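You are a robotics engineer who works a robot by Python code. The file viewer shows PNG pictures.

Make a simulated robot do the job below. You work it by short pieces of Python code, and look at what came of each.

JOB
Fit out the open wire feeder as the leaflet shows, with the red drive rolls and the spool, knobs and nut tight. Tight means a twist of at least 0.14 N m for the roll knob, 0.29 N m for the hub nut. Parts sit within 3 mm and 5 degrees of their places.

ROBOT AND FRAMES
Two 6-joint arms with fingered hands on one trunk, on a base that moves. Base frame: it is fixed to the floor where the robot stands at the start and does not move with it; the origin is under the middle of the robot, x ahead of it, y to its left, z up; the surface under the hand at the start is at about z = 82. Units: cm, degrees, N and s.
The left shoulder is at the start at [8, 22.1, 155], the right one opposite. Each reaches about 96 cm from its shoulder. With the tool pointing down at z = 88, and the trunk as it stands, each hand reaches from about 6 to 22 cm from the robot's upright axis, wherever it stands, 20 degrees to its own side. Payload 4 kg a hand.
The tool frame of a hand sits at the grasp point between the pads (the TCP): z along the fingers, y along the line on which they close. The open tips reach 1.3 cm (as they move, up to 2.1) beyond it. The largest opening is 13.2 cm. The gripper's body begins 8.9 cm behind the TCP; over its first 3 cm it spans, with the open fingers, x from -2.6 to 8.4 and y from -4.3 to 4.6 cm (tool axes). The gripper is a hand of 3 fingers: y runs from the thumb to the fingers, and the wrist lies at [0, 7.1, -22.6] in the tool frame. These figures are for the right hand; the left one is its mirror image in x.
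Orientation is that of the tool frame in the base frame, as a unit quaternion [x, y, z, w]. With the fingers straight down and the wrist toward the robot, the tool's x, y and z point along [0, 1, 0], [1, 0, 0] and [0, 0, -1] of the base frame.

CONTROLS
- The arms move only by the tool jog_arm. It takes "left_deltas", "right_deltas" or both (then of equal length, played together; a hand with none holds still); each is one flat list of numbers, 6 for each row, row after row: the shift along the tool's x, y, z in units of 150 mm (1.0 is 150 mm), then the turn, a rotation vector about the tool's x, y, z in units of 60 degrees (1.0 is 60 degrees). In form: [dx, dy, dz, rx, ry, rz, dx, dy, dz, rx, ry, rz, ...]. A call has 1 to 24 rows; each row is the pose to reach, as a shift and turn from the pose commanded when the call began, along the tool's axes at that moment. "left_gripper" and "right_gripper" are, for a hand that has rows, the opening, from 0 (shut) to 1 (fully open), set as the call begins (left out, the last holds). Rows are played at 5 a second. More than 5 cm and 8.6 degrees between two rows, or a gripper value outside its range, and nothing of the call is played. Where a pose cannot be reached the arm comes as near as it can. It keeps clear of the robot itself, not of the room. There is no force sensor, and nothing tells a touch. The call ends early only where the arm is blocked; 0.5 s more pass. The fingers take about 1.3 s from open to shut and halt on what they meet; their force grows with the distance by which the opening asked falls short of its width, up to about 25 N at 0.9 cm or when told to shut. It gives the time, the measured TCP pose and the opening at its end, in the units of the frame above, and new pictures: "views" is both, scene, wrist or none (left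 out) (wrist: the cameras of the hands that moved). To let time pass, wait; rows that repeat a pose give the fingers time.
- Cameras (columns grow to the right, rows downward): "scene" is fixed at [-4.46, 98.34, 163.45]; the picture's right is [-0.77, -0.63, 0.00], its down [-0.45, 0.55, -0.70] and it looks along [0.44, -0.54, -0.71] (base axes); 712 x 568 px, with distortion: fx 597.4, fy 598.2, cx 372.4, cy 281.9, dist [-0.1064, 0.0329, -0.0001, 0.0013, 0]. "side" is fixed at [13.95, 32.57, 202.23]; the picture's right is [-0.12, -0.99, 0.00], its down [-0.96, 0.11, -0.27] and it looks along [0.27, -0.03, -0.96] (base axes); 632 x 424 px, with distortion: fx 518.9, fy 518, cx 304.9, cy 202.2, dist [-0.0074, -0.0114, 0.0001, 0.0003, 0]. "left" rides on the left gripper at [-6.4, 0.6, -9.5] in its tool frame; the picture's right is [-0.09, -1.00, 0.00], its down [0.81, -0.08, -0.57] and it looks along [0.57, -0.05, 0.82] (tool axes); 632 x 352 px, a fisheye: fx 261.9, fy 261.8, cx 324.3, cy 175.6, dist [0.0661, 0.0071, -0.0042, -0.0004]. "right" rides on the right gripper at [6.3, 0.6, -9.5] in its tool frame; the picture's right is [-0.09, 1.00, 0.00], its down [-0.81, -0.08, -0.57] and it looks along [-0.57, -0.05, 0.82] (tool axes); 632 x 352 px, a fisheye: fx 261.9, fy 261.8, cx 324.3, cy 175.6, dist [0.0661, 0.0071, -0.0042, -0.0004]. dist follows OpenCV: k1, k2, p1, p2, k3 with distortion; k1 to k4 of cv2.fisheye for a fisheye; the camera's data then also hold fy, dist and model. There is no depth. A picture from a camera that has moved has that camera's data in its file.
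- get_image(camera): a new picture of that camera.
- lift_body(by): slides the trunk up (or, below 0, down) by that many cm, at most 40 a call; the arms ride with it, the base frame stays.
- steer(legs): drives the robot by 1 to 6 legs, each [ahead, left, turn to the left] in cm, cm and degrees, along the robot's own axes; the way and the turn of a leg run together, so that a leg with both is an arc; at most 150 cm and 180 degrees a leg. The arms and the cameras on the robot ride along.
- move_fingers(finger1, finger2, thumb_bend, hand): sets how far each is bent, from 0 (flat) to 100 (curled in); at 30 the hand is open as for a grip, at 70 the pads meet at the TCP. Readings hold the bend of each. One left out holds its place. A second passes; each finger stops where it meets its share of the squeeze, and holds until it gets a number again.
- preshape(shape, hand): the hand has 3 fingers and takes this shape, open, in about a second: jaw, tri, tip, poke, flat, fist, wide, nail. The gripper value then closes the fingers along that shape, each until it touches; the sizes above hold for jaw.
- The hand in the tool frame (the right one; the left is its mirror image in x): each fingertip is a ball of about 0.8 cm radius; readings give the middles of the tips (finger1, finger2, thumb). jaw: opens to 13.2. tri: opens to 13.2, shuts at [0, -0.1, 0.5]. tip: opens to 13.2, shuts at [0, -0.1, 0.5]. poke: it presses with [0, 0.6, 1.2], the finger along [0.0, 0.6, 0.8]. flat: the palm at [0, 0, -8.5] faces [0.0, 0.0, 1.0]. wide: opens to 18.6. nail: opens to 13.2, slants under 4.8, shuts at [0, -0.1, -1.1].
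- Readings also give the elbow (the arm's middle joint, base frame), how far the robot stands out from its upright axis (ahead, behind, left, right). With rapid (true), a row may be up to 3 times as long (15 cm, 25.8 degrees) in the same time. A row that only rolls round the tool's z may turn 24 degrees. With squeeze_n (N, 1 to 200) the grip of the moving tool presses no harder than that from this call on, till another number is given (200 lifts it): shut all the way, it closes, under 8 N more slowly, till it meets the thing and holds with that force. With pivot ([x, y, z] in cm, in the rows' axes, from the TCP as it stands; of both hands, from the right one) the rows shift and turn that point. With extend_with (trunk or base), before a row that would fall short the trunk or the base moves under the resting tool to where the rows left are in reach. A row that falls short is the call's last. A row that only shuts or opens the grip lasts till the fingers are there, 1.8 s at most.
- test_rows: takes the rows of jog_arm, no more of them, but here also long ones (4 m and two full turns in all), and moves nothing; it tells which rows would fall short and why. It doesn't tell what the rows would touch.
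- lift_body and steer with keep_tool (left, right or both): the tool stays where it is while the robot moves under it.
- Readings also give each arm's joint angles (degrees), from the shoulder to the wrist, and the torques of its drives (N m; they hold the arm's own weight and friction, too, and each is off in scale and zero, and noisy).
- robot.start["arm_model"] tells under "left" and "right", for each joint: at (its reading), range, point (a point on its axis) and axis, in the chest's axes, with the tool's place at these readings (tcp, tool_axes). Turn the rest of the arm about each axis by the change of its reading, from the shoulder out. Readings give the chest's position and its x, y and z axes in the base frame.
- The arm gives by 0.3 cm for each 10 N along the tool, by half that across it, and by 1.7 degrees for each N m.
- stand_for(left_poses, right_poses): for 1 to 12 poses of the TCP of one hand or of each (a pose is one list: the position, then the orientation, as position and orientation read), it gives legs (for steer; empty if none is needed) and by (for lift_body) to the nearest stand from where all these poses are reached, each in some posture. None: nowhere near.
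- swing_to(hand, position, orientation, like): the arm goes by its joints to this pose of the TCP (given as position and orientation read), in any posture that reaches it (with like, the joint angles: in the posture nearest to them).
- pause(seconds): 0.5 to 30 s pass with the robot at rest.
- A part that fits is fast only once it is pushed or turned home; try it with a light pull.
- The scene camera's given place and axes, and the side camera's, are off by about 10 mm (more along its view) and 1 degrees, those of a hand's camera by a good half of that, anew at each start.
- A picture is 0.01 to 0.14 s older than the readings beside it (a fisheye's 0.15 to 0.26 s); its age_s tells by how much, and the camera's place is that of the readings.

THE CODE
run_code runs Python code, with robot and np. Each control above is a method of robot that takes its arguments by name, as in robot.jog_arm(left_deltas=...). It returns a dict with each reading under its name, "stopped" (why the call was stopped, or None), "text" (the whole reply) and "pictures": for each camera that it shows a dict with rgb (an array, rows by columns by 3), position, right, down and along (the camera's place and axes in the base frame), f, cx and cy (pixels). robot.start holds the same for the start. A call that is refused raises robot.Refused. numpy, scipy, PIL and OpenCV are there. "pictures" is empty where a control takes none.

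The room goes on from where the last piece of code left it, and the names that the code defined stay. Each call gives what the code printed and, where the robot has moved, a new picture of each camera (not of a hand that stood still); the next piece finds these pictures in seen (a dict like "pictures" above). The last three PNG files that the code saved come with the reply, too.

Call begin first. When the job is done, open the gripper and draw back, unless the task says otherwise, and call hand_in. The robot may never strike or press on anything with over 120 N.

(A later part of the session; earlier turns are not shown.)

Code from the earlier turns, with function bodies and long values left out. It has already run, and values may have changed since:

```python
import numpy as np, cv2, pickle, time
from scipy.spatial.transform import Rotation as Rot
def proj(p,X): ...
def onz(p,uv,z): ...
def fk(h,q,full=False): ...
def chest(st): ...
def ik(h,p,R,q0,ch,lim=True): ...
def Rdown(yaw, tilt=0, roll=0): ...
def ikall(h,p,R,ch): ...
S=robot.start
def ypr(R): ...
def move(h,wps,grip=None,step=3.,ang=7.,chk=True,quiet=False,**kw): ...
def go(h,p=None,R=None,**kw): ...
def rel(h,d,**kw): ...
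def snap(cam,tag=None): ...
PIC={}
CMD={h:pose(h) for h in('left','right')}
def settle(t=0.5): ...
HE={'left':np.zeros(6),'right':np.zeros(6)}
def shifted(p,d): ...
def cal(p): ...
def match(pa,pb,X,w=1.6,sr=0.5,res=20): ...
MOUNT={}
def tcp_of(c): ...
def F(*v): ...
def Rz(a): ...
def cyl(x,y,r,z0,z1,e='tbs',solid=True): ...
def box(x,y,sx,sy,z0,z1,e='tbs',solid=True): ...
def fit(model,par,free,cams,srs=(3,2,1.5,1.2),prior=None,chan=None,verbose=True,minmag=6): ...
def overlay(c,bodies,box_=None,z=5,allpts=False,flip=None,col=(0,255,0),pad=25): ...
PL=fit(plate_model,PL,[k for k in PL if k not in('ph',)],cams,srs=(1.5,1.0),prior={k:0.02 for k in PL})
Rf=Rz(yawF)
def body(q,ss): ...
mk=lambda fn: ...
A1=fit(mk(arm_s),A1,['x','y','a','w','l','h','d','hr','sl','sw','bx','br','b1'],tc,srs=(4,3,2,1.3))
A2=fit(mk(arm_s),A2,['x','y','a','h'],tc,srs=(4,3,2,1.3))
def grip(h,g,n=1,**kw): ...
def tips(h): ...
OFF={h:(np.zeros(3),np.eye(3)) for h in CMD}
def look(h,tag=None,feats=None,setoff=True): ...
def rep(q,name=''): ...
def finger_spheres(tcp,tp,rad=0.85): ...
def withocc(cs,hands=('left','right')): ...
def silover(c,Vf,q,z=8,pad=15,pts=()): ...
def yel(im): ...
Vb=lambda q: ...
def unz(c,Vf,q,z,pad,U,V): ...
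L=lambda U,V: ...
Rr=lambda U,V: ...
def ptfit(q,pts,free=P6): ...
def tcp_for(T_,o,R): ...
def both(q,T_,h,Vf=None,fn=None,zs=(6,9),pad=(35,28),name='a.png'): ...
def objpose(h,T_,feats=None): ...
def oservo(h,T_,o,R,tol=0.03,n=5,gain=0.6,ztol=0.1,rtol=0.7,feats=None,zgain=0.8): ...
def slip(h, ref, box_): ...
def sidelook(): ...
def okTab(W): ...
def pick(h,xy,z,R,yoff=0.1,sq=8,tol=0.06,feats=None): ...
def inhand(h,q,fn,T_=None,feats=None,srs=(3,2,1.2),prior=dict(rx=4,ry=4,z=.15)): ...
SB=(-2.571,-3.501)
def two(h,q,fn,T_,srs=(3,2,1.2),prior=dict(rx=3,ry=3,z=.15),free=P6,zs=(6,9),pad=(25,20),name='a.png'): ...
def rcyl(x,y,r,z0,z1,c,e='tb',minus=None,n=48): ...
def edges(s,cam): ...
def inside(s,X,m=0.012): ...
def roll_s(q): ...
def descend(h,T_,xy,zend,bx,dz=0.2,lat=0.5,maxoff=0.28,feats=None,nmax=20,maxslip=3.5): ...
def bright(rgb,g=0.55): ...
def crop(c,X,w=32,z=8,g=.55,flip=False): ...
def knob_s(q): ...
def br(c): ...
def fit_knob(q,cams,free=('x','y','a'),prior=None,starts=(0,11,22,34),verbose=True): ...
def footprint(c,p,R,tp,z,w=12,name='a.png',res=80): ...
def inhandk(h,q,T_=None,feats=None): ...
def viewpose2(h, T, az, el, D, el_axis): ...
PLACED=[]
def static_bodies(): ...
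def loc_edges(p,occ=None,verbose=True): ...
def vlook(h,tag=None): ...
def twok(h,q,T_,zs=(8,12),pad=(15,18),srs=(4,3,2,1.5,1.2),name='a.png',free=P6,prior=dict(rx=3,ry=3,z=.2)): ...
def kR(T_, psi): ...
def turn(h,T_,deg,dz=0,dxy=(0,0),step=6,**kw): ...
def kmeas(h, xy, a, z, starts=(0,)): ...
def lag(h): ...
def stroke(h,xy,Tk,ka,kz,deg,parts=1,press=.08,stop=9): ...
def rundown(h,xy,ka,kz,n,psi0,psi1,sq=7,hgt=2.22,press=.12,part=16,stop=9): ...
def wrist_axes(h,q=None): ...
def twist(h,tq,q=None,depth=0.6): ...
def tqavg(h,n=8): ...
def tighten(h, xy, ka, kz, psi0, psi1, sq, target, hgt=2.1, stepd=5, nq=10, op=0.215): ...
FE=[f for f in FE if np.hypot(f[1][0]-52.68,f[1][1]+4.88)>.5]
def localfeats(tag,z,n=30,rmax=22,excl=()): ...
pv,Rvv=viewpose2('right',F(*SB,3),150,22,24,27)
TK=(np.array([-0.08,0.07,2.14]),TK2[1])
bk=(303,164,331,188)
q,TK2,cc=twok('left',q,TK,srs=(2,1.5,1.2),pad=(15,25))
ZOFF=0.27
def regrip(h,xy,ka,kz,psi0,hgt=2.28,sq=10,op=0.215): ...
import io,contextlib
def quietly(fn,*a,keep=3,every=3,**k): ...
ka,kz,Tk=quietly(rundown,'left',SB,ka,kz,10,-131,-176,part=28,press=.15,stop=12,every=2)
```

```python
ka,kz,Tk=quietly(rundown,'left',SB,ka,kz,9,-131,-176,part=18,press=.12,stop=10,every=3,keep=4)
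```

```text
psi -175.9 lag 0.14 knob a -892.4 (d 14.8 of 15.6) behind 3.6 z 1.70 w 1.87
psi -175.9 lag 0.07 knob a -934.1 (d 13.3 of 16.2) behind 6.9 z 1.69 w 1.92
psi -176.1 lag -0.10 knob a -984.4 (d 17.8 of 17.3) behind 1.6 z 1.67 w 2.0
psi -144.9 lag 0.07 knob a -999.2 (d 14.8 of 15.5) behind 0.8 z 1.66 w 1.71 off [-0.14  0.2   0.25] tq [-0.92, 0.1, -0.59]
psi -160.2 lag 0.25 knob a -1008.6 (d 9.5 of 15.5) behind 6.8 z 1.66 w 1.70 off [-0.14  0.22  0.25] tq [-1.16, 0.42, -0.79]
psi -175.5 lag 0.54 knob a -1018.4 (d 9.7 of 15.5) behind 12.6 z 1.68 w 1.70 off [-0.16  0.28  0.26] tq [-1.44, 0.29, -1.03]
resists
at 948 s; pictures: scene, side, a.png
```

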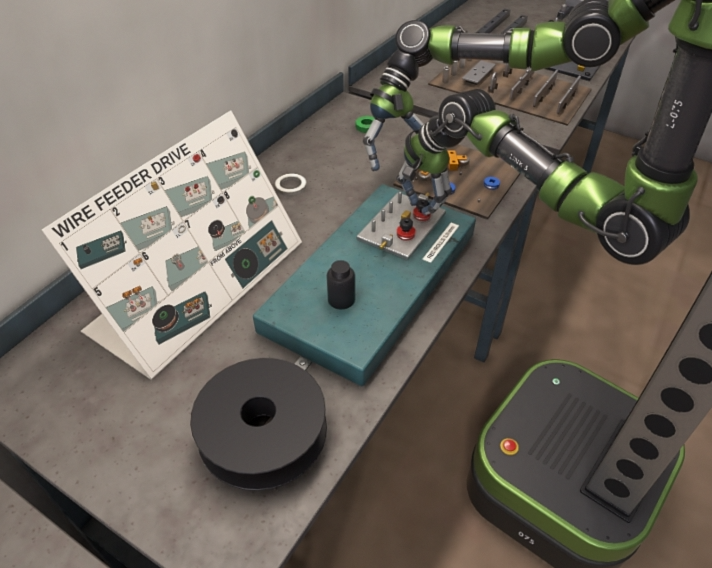

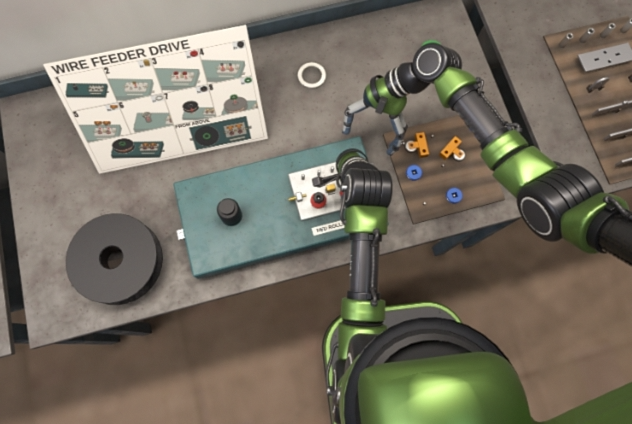

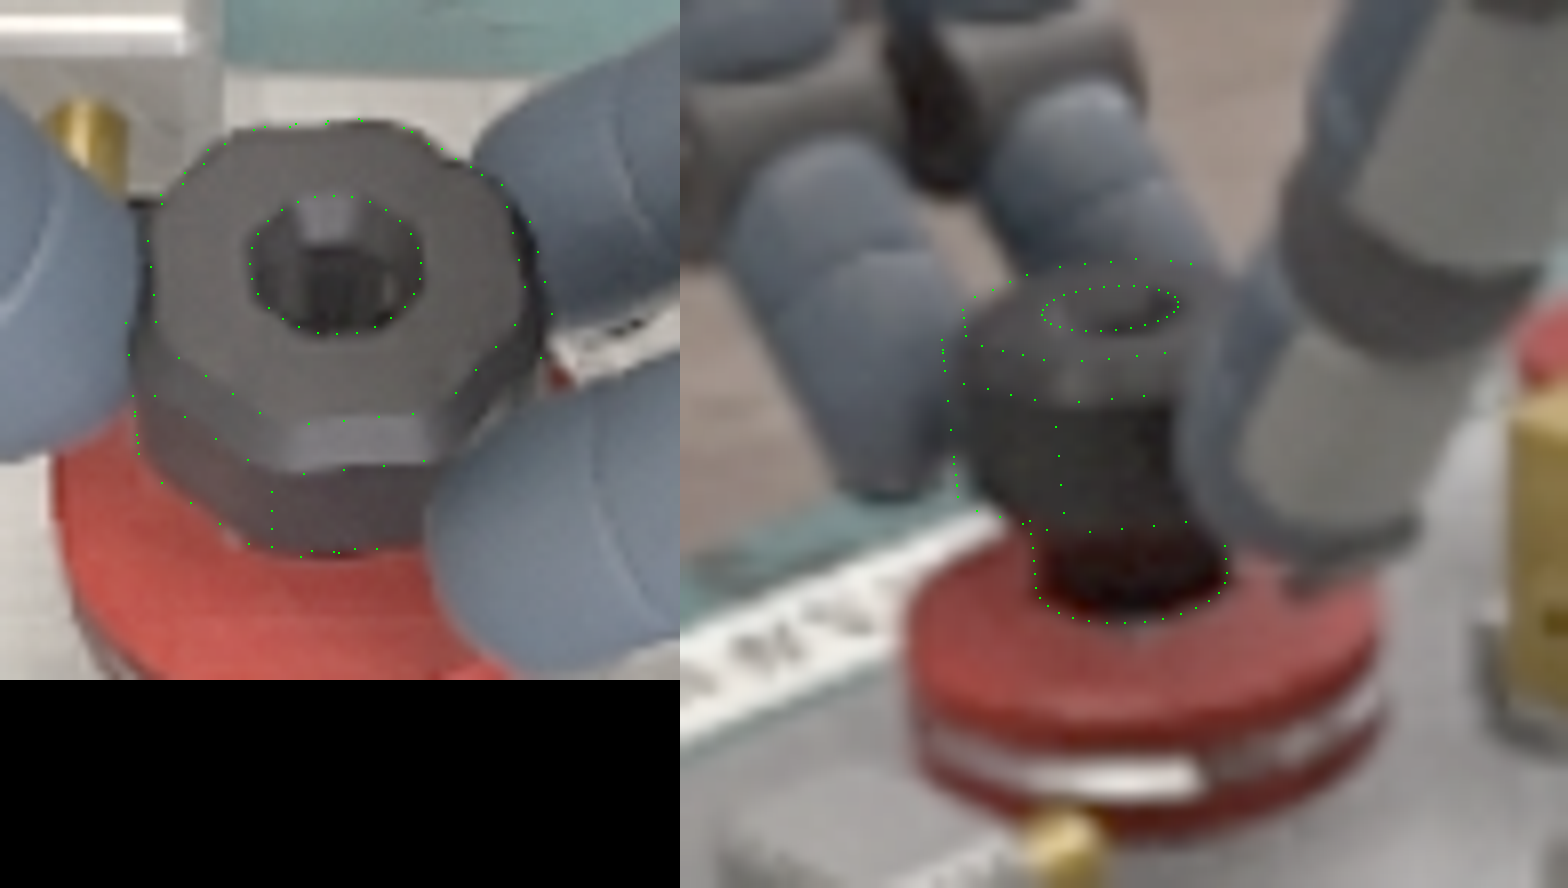

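```python
m,_=tqavg('left',8); print('raw twist now',twist('left',m[4:]))
ka,kz=tighten('left',SB,ka,kz,-152,-177,20,0.27)
```

```text
raw twist now (np.float64(0.677131844495913), array([ 0.5 , -1.37,  0.26]))
baseline [0.38 0.35 0.33 0.31 0.33]
gripped a -1018.9 w 1.81
psi -156.8 lag 0.17 knob -1020.7 z 1.67 twist 0.08 Mw [ 0.55 -0.73  0.22] w 1.75
psi -161.5 lag 0.48 knob -1019.8 z 1.67 twist 0.18 Mw [ 0.83 -0.32  0.44] w 1.71
psi -166.7 lag 0.32 knob -1021.6 z 1.67 twist 0.33 Mw [ 0.65 -0.77  0.43] w 1.7
at 995 s; pictures: scene, left, side, a.png
```

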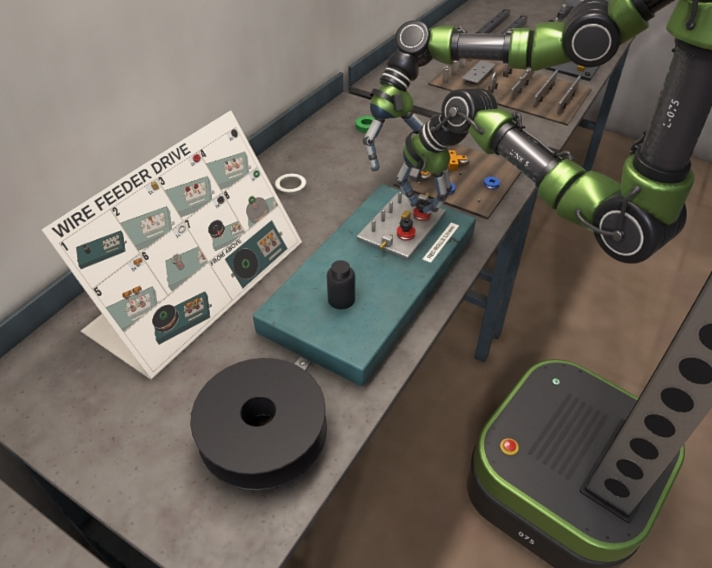

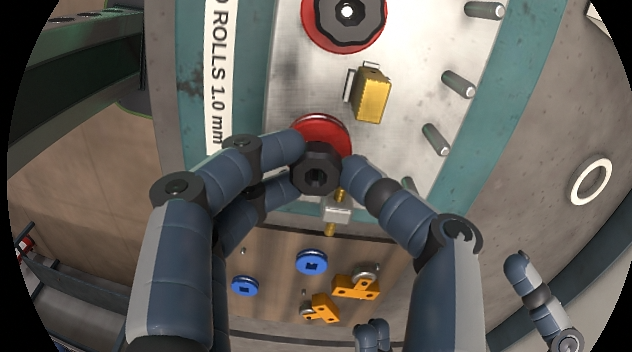

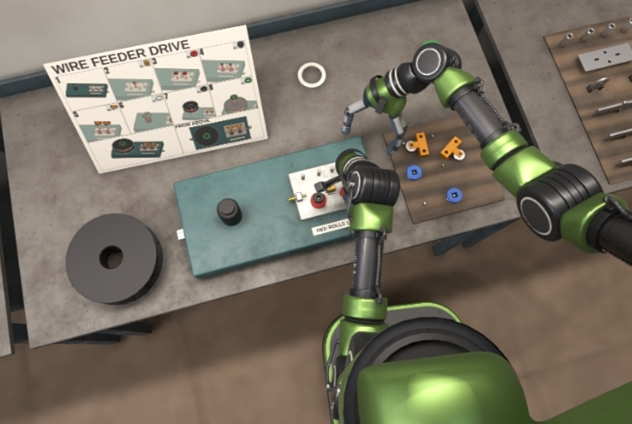

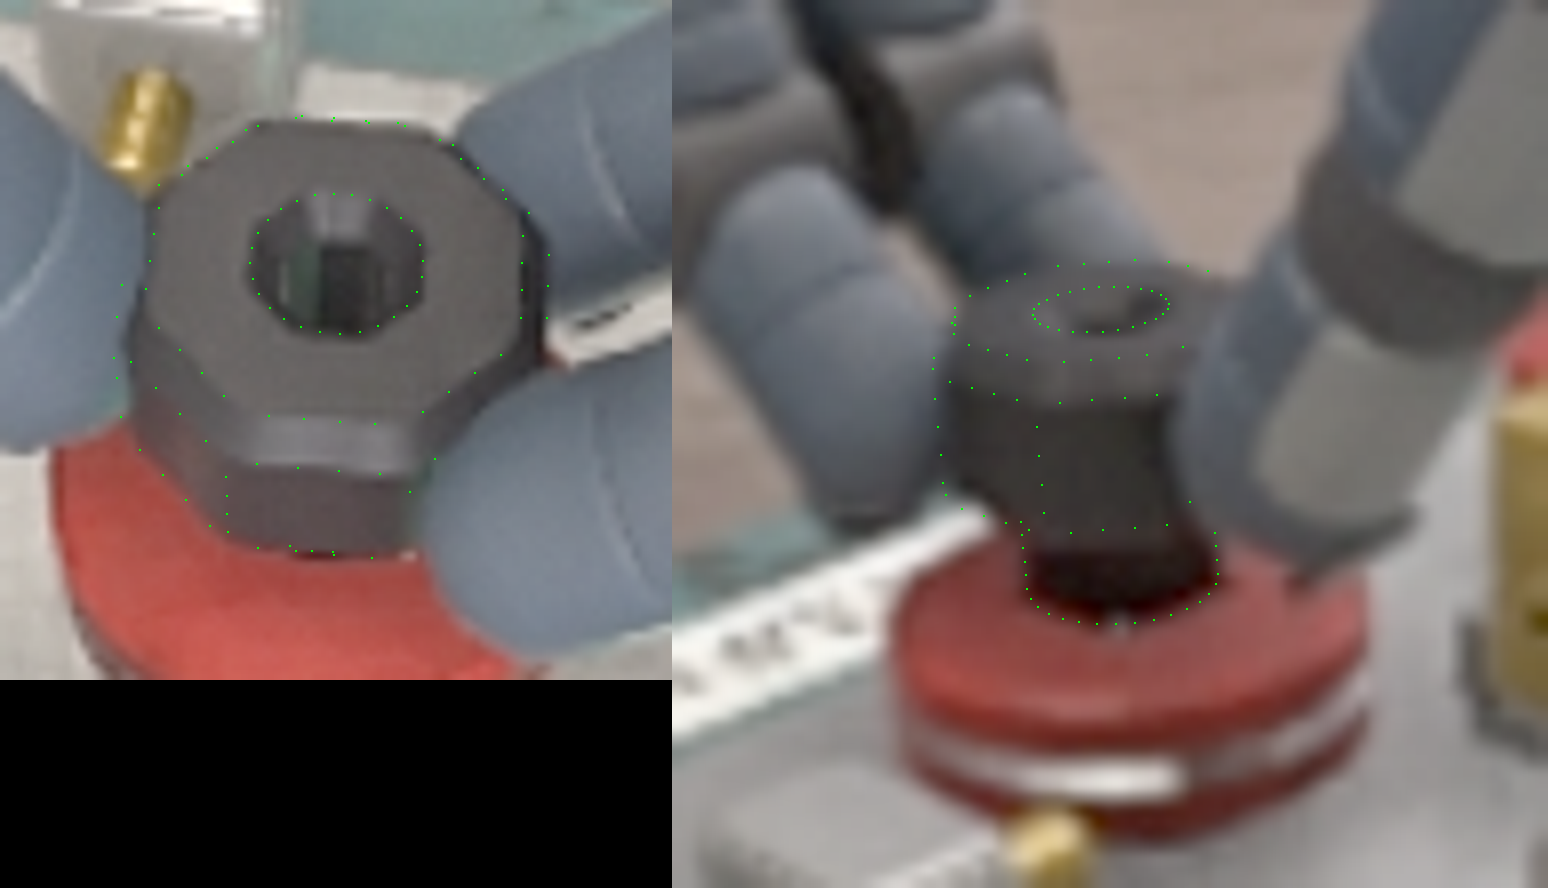

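```python
grip('left',.215,n=2); rel('left',[0,0,4],step=1); settle()
KB=kmeas('left',SB,ka,kz); print(KB[:2])
PLACED.append(body(KB[2],knob_s(KB[2])))
move('right',[(pv+[1,-8,5],Rvv),([56,-20,106],Rdown(-118,0,0)),([48,-44,110],Rdown(-128,0,12))])
ya=A1['a']-90
move('left',[([48,16,99],Rdown(-170)),([56,0,96],Rdown(ya)),([A1['x'],A1['y'],87.5],Rdown(ya))],grip=.51); settle(); tips('left')
c=look('left','tl5'); PIC['last_left']=PIC['tl5']
def arm_s(q):
    hs=[cyl(0,s*q['d'],q['hr'],0,q['h'],'t',False) for s in(1,-1)]
    b=box(0,0,q['w'],q['l'],0,q['h']); b['n']=12
    return [b]+hs+[box(-(q['w']/2+q['sl']/2),0,q['sl'],q['sw'],q['h']-.4,q['h'],'t'),cyl(-q['bx'],0,q['br'],q['b0'],q['b1'],'')]
A1.update(rx=0,ry=0,z=82.6,h=2.09); A2.update(rx=0,ry=0,z=82.6,h=2.12)
cc=withocc([c],['left']); q=fit(mk(arm_s),A1,['x','y','a'],cc,srs=(3,2,1.2))
overlay(cc[0],mk(arm_s)(q),z=5,pad=30).save('a.png')
```

```text
left t997.4 p [46.96 17.28 95.84] ypr [-167.09   -0.02    0.16] w 2.79 | meas-cmd [-0.17  0.28  0.29] [-0.16 -0.02 -0.09] q [-11.3, -8.0, 0.0, 114.6, -16.2, -69.8, -155.1]
(np.float64(-1019.9665264431375), np.float64(1.655499201944366))
right t1003.4 p [ 47.93 -44.41 109.77] ypr [-127.78    0.02   12.12] w 9.16 | meas-cmd [-0.07 -0.41 -0.23] [-0.06 -0.11  0.22] q [38.3, 11.2, 0.0, 116.7, 43.1, -109.6, 106.9]
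left t1007.3 p [58.06 -2.98 87.86] ypr [-177.89    0.08    0.08] w 6.63 | meas-cmd [-0.32  0.31  0.36] [-0.08 -0.08 -0.1 ] q [-30.4, 18.6, 0.0, 69.2, -24.9, -54.9, -138.9]
left jaw w 6.63 bend [50.0, 50.0, 50.0] tips [[-1.3, 4.14, 0.5], [1.2, 4.11, 0.43], [-0.05, -4.23, 0.43]]
loc n 8 med 0.15 corr [ 0.06 -0.02 -0.04 -0.03 -0.02  0.03]
  true tcp [58.14 -2.95 87.9 ] [-177.85    0.09    0.17] true-cmd [-0.24  0.33  0.4 ]
fit n 163 med 0.22 x=58.387(0.004) y=-3.294(0.005) a=-87.763(0.155)
at 1008 s; pictures: scene, right, left, side, a.png
```

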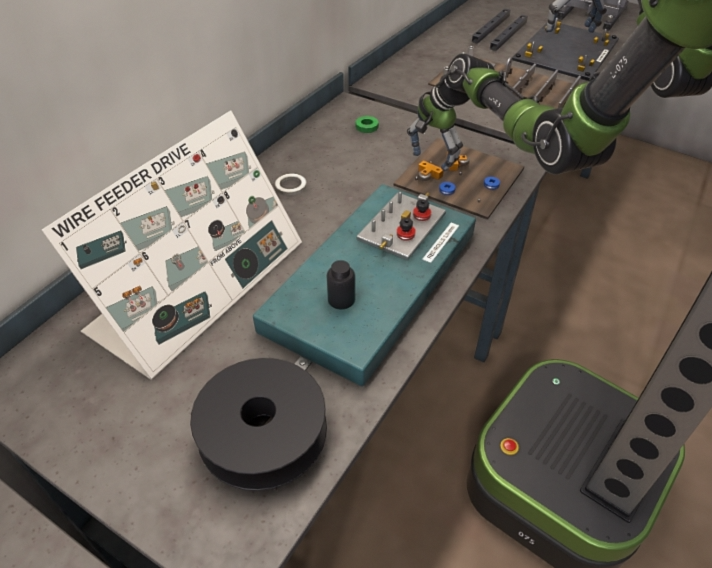

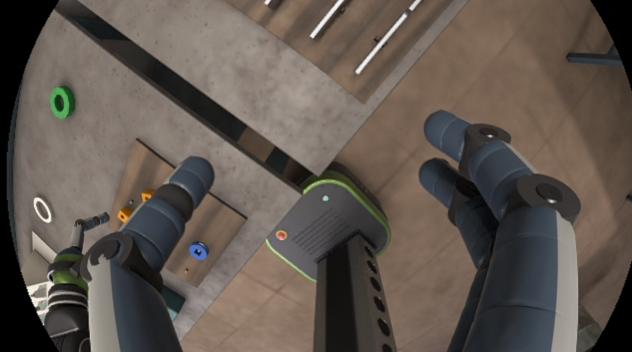

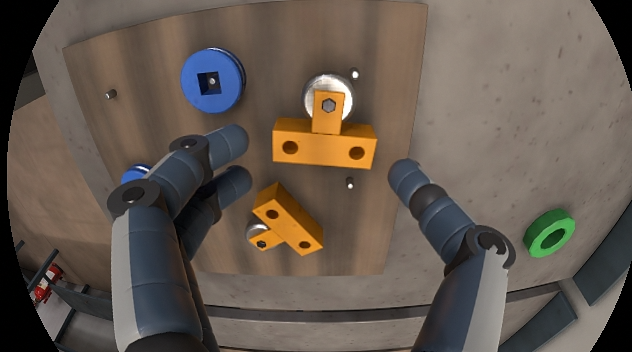

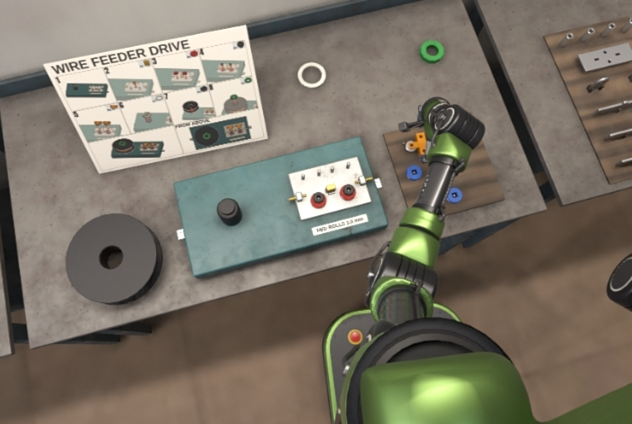

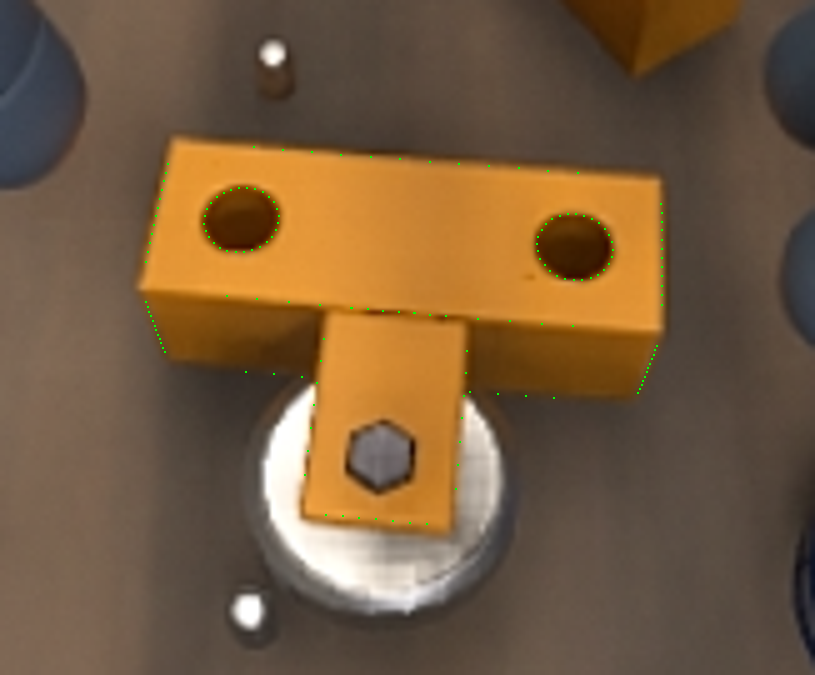

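```python
fl=[('tl5',X) for t,X in FE if X[1]<7 and X[2]<85]+[f for f in localfeats('tl5',81.95) if f[1][0]>66]+[('tl5',onz(c,u,83.5)[0]) for u in[(109,96),(349,185),(355,75)]]
pick('left',(q['x'],q['y']),84.58,Rdown(ya),yoff=0.0,sq=12,feats=fl)
fl=[f for f in fl if not(55<f[1][0]<62 and -4.5<f[1][1]<1 and f[1][2]>84)]
q,TA,cc=inhand('left',q,arm_s,feats=fl)
rel('left',[0,0,3],step=.6); settle(); tips('left')
q,TA,cc=inhand('left',q,arm_s,TA,feats=fl)
overlay(cc[0],mk(arm_s)(q),z=5,pad=25).save('a.png')
```

```text
os 0 err(F) [ 0.02  0.07 -0.12] [-0.4  -0.29  0.07]
  os 0 err(F) [ 0.02  0.07 -0.42] [-0.39 -0.28  0.07]
  os 1 err(F) [ 0.02  0.01 -0.07] [-0.39 -0.27  0.06]
  os 2 err(F) [-0.11 -0.02  0.01] [-0.33 -0.28  0.06]
  os 3 err(F) [ 0.01 -0.03  0.01] [-0.38 -0.26  0.05]
left jaw w 5.33 bend [54.0, 54.0, 53.0] tips [[-1.16, 3.34, 0.52], [1.17, 3.49, 0.43], [0.0, -3.5, 0.34]]
loc n 23 med 0.14 corr [ 0.04  0.02 -0.04  0.04 -0.   -0.04]
  true tcp [58.39 -3.26 84.55] [-177.85   -0.36   -0.33] true-cmd [-0.19  0.34  0.26]
fit n 146 med 0.18 x=58.395(0.008) y=-3.345(0.015) z=82.675(0.013) rx=0.448(0.242) ry=-1.901(0.353) a=-87.242(0.148)
  in tool [ 0.1  -0.02  1.88] axis [-0.04  0.01 -1.  ]
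left t1016.6 p [58.4  -3.2  87.44] ypr [-177.89   -0.4    -0.25] w 5.33 | meas-cmd [-0.17  0.4   0.15] [ 0.07  0.31 -0.15] q [-30.6, 19.9, 0.0, 66.7, -25.4, -54.5, -138.3]
left jaw w 5.33 bend [54.0, 54.0, 53.0] tips [[-1.16, 3.34, 0.52], [1.17, 3.49, 0.43], [0.0, -3.5, 0.34]]
loc n 22 med 0.09 corr [ 0.04 -0.09  0.09  0.11 -0.03 -0.06]
  true tcp [58.46 -3.32 87.56] [-177.86   -0.34   -0.26] true-cmd [-0.12  0.28  0.27]
fit n 146 med 0.18 x=58.465(0.009) y=-3.431(0.015) z=85.672(0.013) rx=0.375(0.250) ry=-2.349(0.340) a=-87.307(0.151)
  in tool [ 0.12 -0.02  1.89] axis [-0.05  0.01 -1.  ]
at 1017 s; pictures: scene, left, side, a.png
```

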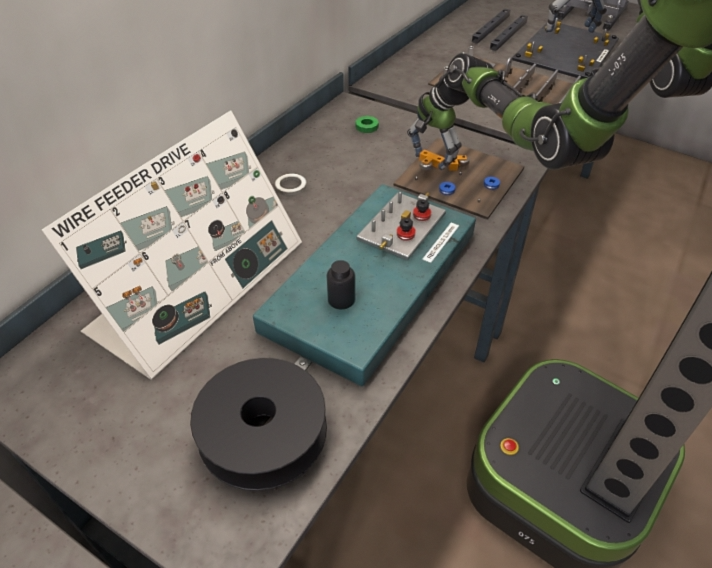

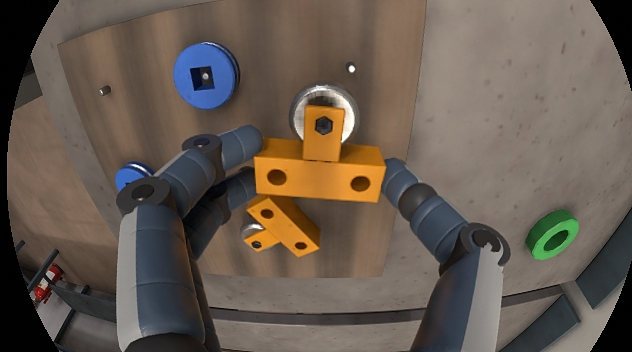

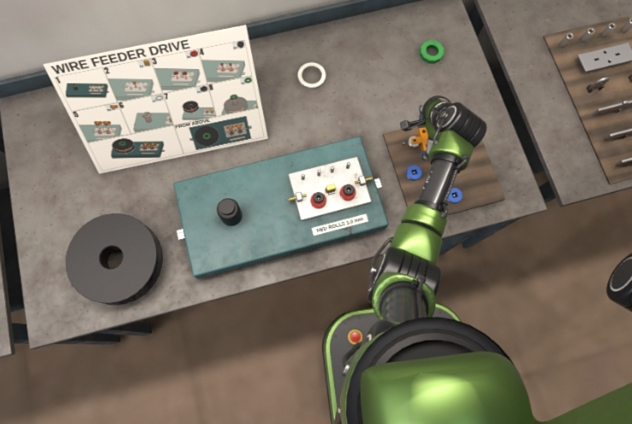

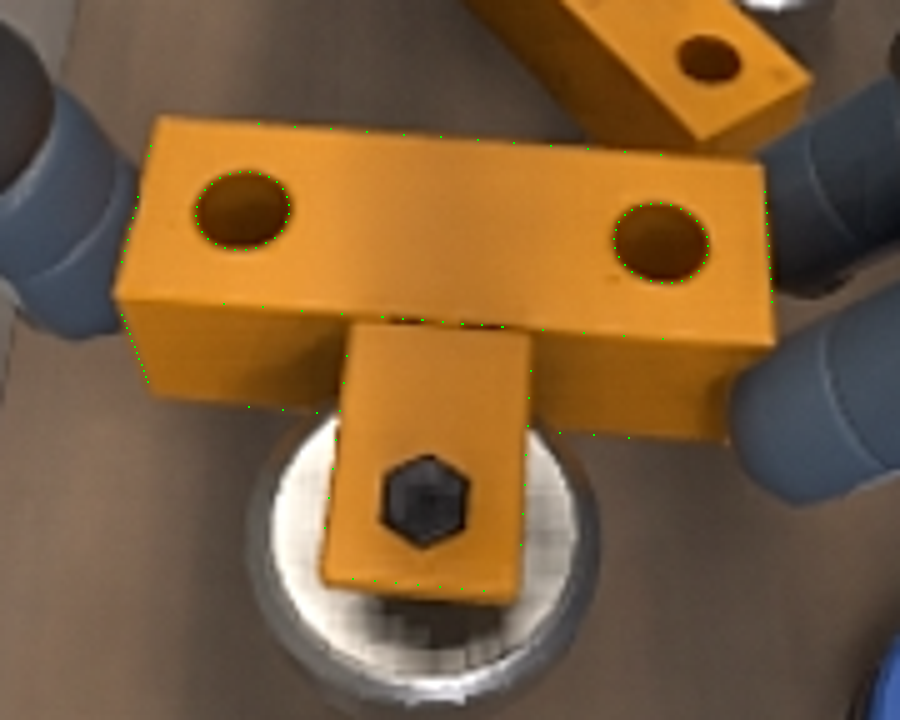

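```python
PA=(3.623,3.502); PB=(3.623,-3.502)
pz,Rt=tcp_for(TA,F(*PA,5.5),Rf); print(ypr(Rt))
move('left',[([58,-2,93],Rdown(-175)),([55,10,97],Rdown(-135)),(pz,Rt)],step=2.5,ang=6); settle()
q,TA,cc=inhand('left',q,arm_s,TA); rep(q)
def armpts(h,q):
    ch=chest(S); p,R,pts=fk(h,q,True); P=[pts[1],pts[3],pts[5],pts[6]+0,p+R@[0,0,-9],p]
    out=[a+(b-a)*f for a,b in zip(P[:-1],P[1:]) for f in np.linspace(0,1,8)]+[p+R@MOUNT[h][0]]
    return ch[0]+np.array(out)@ch[1].T
def gap(ql,qr): return np.linalg.norm(armpts('left',ql)[:,None]-armpts('right',qr)[None],axis=-1).min()
ql=ik('left',*tcp_for(TA,F(*PA,1),Rf),S['left_joint angles'],chest(S))[0]; print(ql)
for az in(125,135,145):
  for el,ea,D in((24,28,26),(30,35,26),(30,35,30)):
    p,R=viewpose2('right',F(*PA,2.5),az,el,D,ea); qs=[k for k in ikall('right',p,R,chest(S)) if k[5]<0]
    print(az,el,D,p,[(np.round(k).tolist(),round(gap(ql,k),1)) for k in qs])
```

```text
[-81.99  -0.74  -2.61]
left t1021.6 p [51.7  25.47 95.75] ypr [-81.96  -0.39  -2.67] w 5.33 | meas-cmd [-0.12  0.41  0.27] [0.34 0.11 0.04] q [-4.1, 11.9, 0.0, 91.8, -41.0, -110.2, -91.2]
localize: too few 3
  true tcp [51.7  25.56 95.73] [-81.97  -0.63  -2.5 ] true-cmd [-0.12  0.5   0.25]
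fit n 147 med 0.20 x=51.785(0.013) y=25.553(0.009) z=93.822(0.013) rx=-0.213(0.243) ry=-1.105(0.285) a=8.641(0.136)
  in tool [ 0.16 -0.01  1.9 ] axis [-0.06  0.01 -1.  ]
 in F: pos [3.63 4.01 5.73] rx,ry,yaw [-0.21 -1.11  0.1 ]
[  -4.34   12.98    0.     81.92  -39.14 -104.42  -85.93]
125 24 26 [60.25 14.1  95.6 ] [([-24.0, 33.0, 0.0, 55.0, 35.0, -54.0, 167.0], np.float64(13.7))]
125 30 26 [59.98 14.5  96.85] []
125 30 30 [61.96 11.66 98.85] [([-24.0, 33.0, 0.0, 63.0, 26.0, -59.0, 170.0], np.float64(14.6))]
135 24 26 [62.03 15.72 95.6 ] [([-24.0, 45.0, 0.0, 32.0, 44.0, -52.0, 150.0], np.float64(13.7))]
135 30 26 [61.69 16.07 96.85] [([-27.0, 40.0, 0.0, 46.0, 33.0, -55.0, 158.0], np.float64(12.5))]
135 30 30 [64.14 13.62 98.85] [([-24.0, 43.0, 0.0, 45.0, 34.0, -58.0, 156.0], np.float64(15.2))]
145 24 26 [63.49 17.63 95.6 ] []
145 30 26 [63.1  17.91 96.85] []
145 30 30 [65.93 15.92 98.85] []
at 1022 s; pictures: scene, left, side
```

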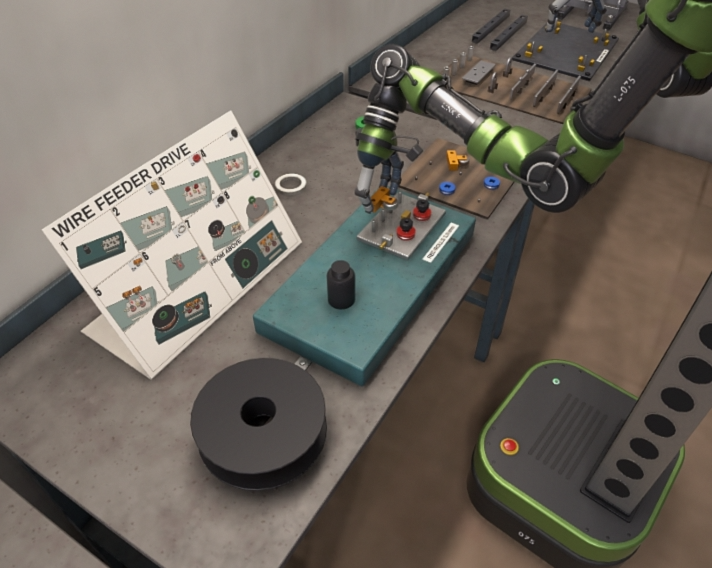

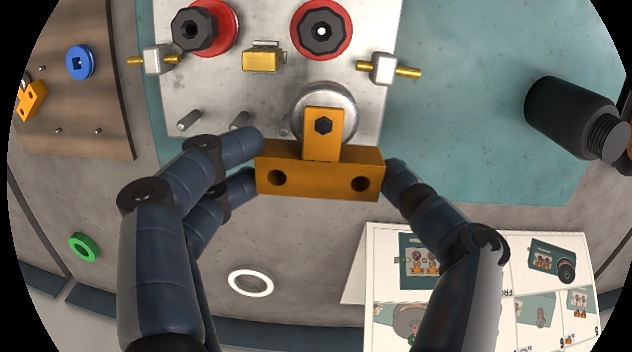

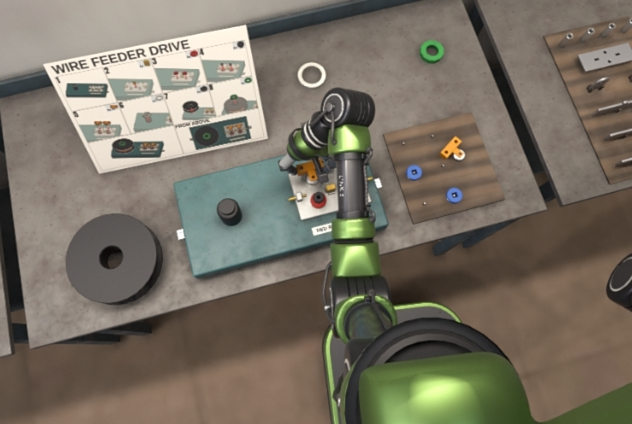

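```python
def cmp(tag):
    p={k:v for k,v in PIC[tag].items() if k!='fit'}; a=tcp_of(cal(tag))
    O=finger_spheres(p['tcp'],p['tips'],.95); b=tcp_of(loc_edges(p,O,False)); print(tag,b[0]-a[0],np.degrees(Rot.from_matrix(b[1]@a[1].T).as_rotvec()))
P_=PLACED; PLACED=[]; cmp('rolls_done'); PLACED=P_
pv,Rvv=viewpose2('right',F(*PA,2.5),133,26,28,30)
move('right',[([58,-22,104],Rdown(-125,0,0)),(pv+[0,-8,4],Rvv),(pv,Rvv)],grip=0.7); settle()
cr=look('right')
p=PIC['last_left']; c0=shifted(p,HE['left']); n=[]
for t,X in FE:
    u,v=proj(c0,X)[0]
    if 8<u<624 and 8<v<344 and X[2]>86:
        uv,s=match(cal(t),c0,X,1.4,.35); n.append(round(s,2))
print(n)
```

```text
rolls_done [-0.04  0.05 -0.01] [-0.5  -0.43 -0.21]
right t1027.8 p [62.67 13.78 96.63] ypr [-137.3    -0.23  -25.  ] w 9.16 | meas-cmd [-0.13 -0.41 -0.32] [-0.16  0.17 -0.3 ] q [-23.4, 39.7, 0.0, 45.9, 38.4, -56.6, 156.4]
localize: too few 2
  true tcp [62.89 13.82 96.46] [-137.31   -0.12  -24.92] true-cmd [ 0.09 -0.38 -0.5 ]
[0, 0, 0, 0, 0, 0, 0.53, 0.65, 0, 0, 0.28, 0.5, 0.46, 0.37, 0.95, 0.88]
at 1028 s; pictures: scene, right, side
```

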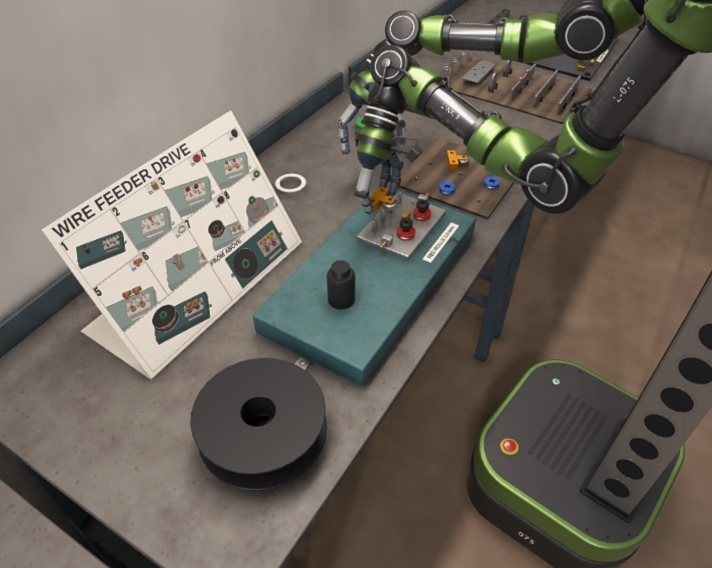

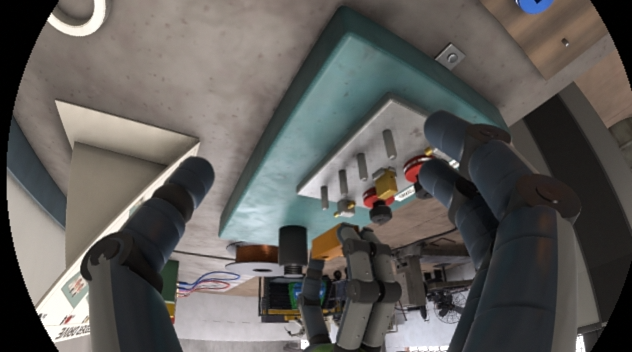

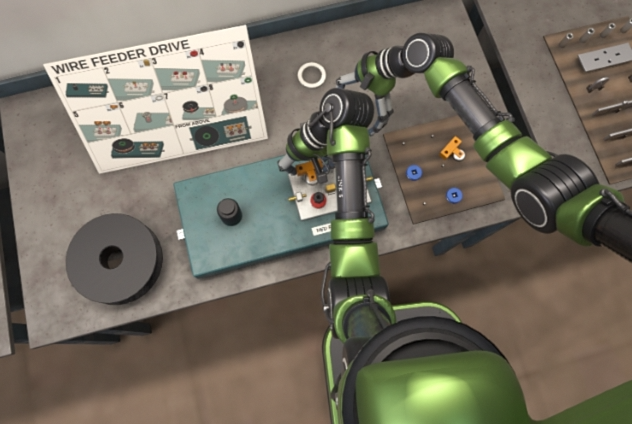

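```python
import inspect
pl=snap('left','cur_l'); pr=snap('right','cur_r'); ps=snap('side','cur_s')
from PIL import Image
Image.fromarray(np.asarray(pl['rgb'])).resize((1264,704),Image.LANCZOS).save('a.png')
Image.fromarray(np.asarray(pr['rgb'])).resize((1264,704),Image.LANCZOS).save('b.png')
Image.fromarray(np.asarray(ps['rgb'])).resize((1264,848),Image.LANCZOS).save('c.png')
print(q,TA, len(FE), PLACED and len(PLACED))
print(PL)
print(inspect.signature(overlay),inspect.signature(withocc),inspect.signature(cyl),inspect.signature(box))
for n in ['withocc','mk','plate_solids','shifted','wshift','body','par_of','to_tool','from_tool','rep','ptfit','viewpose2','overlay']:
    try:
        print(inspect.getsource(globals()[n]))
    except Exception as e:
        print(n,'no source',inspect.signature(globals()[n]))
```

```text
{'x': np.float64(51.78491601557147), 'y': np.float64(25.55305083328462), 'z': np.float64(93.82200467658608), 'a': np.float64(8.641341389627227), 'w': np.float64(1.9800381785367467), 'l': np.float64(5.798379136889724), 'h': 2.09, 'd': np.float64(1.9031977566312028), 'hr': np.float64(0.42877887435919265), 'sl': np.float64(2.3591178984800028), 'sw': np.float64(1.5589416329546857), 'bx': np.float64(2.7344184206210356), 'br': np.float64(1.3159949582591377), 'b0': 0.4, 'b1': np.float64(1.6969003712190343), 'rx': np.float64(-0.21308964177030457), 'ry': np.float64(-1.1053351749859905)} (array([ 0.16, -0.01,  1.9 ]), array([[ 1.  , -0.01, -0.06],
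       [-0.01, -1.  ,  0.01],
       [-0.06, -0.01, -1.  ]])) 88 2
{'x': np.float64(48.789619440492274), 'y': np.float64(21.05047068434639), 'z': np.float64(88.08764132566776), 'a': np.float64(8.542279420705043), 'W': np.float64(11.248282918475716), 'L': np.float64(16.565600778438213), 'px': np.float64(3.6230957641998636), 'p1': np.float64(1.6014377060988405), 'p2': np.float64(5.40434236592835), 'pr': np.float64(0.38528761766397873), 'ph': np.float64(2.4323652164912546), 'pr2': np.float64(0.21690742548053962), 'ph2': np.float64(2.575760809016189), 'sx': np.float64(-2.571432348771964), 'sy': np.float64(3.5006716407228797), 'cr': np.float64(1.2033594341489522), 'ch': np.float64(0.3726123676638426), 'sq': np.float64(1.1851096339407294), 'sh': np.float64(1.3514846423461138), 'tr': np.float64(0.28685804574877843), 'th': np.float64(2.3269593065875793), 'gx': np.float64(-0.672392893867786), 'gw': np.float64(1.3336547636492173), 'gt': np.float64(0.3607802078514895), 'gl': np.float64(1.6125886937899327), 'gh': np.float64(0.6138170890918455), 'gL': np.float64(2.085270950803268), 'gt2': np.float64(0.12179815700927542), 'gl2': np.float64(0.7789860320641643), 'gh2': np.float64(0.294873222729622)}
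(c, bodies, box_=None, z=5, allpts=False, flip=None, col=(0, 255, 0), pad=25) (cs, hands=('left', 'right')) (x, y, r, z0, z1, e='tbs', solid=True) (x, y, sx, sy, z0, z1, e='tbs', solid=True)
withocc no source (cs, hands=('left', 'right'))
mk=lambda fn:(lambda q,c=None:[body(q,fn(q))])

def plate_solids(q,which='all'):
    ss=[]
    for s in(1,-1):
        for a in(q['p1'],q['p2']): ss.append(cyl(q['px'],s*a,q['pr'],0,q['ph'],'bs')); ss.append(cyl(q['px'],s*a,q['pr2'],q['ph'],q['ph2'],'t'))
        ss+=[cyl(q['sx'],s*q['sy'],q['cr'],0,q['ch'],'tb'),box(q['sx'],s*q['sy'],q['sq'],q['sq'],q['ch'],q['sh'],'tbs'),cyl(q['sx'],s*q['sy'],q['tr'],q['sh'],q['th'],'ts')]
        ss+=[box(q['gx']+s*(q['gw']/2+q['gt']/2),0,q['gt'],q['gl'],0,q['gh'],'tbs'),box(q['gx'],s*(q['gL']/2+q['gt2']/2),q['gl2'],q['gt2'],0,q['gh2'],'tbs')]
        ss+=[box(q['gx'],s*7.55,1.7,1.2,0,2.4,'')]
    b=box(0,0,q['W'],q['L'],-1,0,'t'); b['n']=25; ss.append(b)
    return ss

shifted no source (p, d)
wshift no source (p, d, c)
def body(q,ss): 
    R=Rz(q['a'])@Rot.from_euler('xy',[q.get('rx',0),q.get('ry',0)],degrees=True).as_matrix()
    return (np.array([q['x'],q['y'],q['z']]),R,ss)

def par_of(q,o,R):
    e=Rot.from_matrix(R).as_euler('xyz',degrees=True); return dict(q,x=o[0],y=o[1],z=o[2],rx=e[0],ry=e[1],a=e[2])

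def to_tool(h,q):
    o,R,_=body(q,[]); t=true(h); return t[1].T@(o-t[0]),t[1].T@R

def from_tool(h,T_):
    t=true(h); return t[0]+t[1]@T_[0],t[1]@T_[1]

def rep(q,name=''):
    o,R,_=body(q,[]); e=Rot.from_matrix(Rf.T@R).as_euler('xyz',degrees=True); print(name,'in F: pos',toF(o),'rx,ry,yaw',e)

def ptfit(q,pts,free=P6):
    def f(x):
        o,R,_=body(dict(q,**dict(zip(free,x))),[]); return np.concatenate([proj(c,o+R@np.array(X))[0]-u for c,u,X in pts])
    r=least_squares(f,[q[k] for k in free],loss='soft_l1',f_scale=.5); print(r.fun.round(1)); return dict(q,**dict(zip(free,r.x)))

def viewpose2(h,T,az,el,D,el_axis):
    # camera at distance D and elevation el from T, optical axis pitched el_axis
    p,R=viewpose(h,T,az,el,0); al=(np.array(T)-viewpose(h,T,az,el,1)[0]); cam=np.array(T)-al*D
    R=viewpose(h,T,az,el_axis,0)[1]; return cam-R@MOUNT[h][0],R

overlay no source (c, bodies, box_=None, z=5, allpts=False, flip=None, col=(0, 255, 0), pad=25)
at 1028 s; pictures: a.png, b.png, c.png
```

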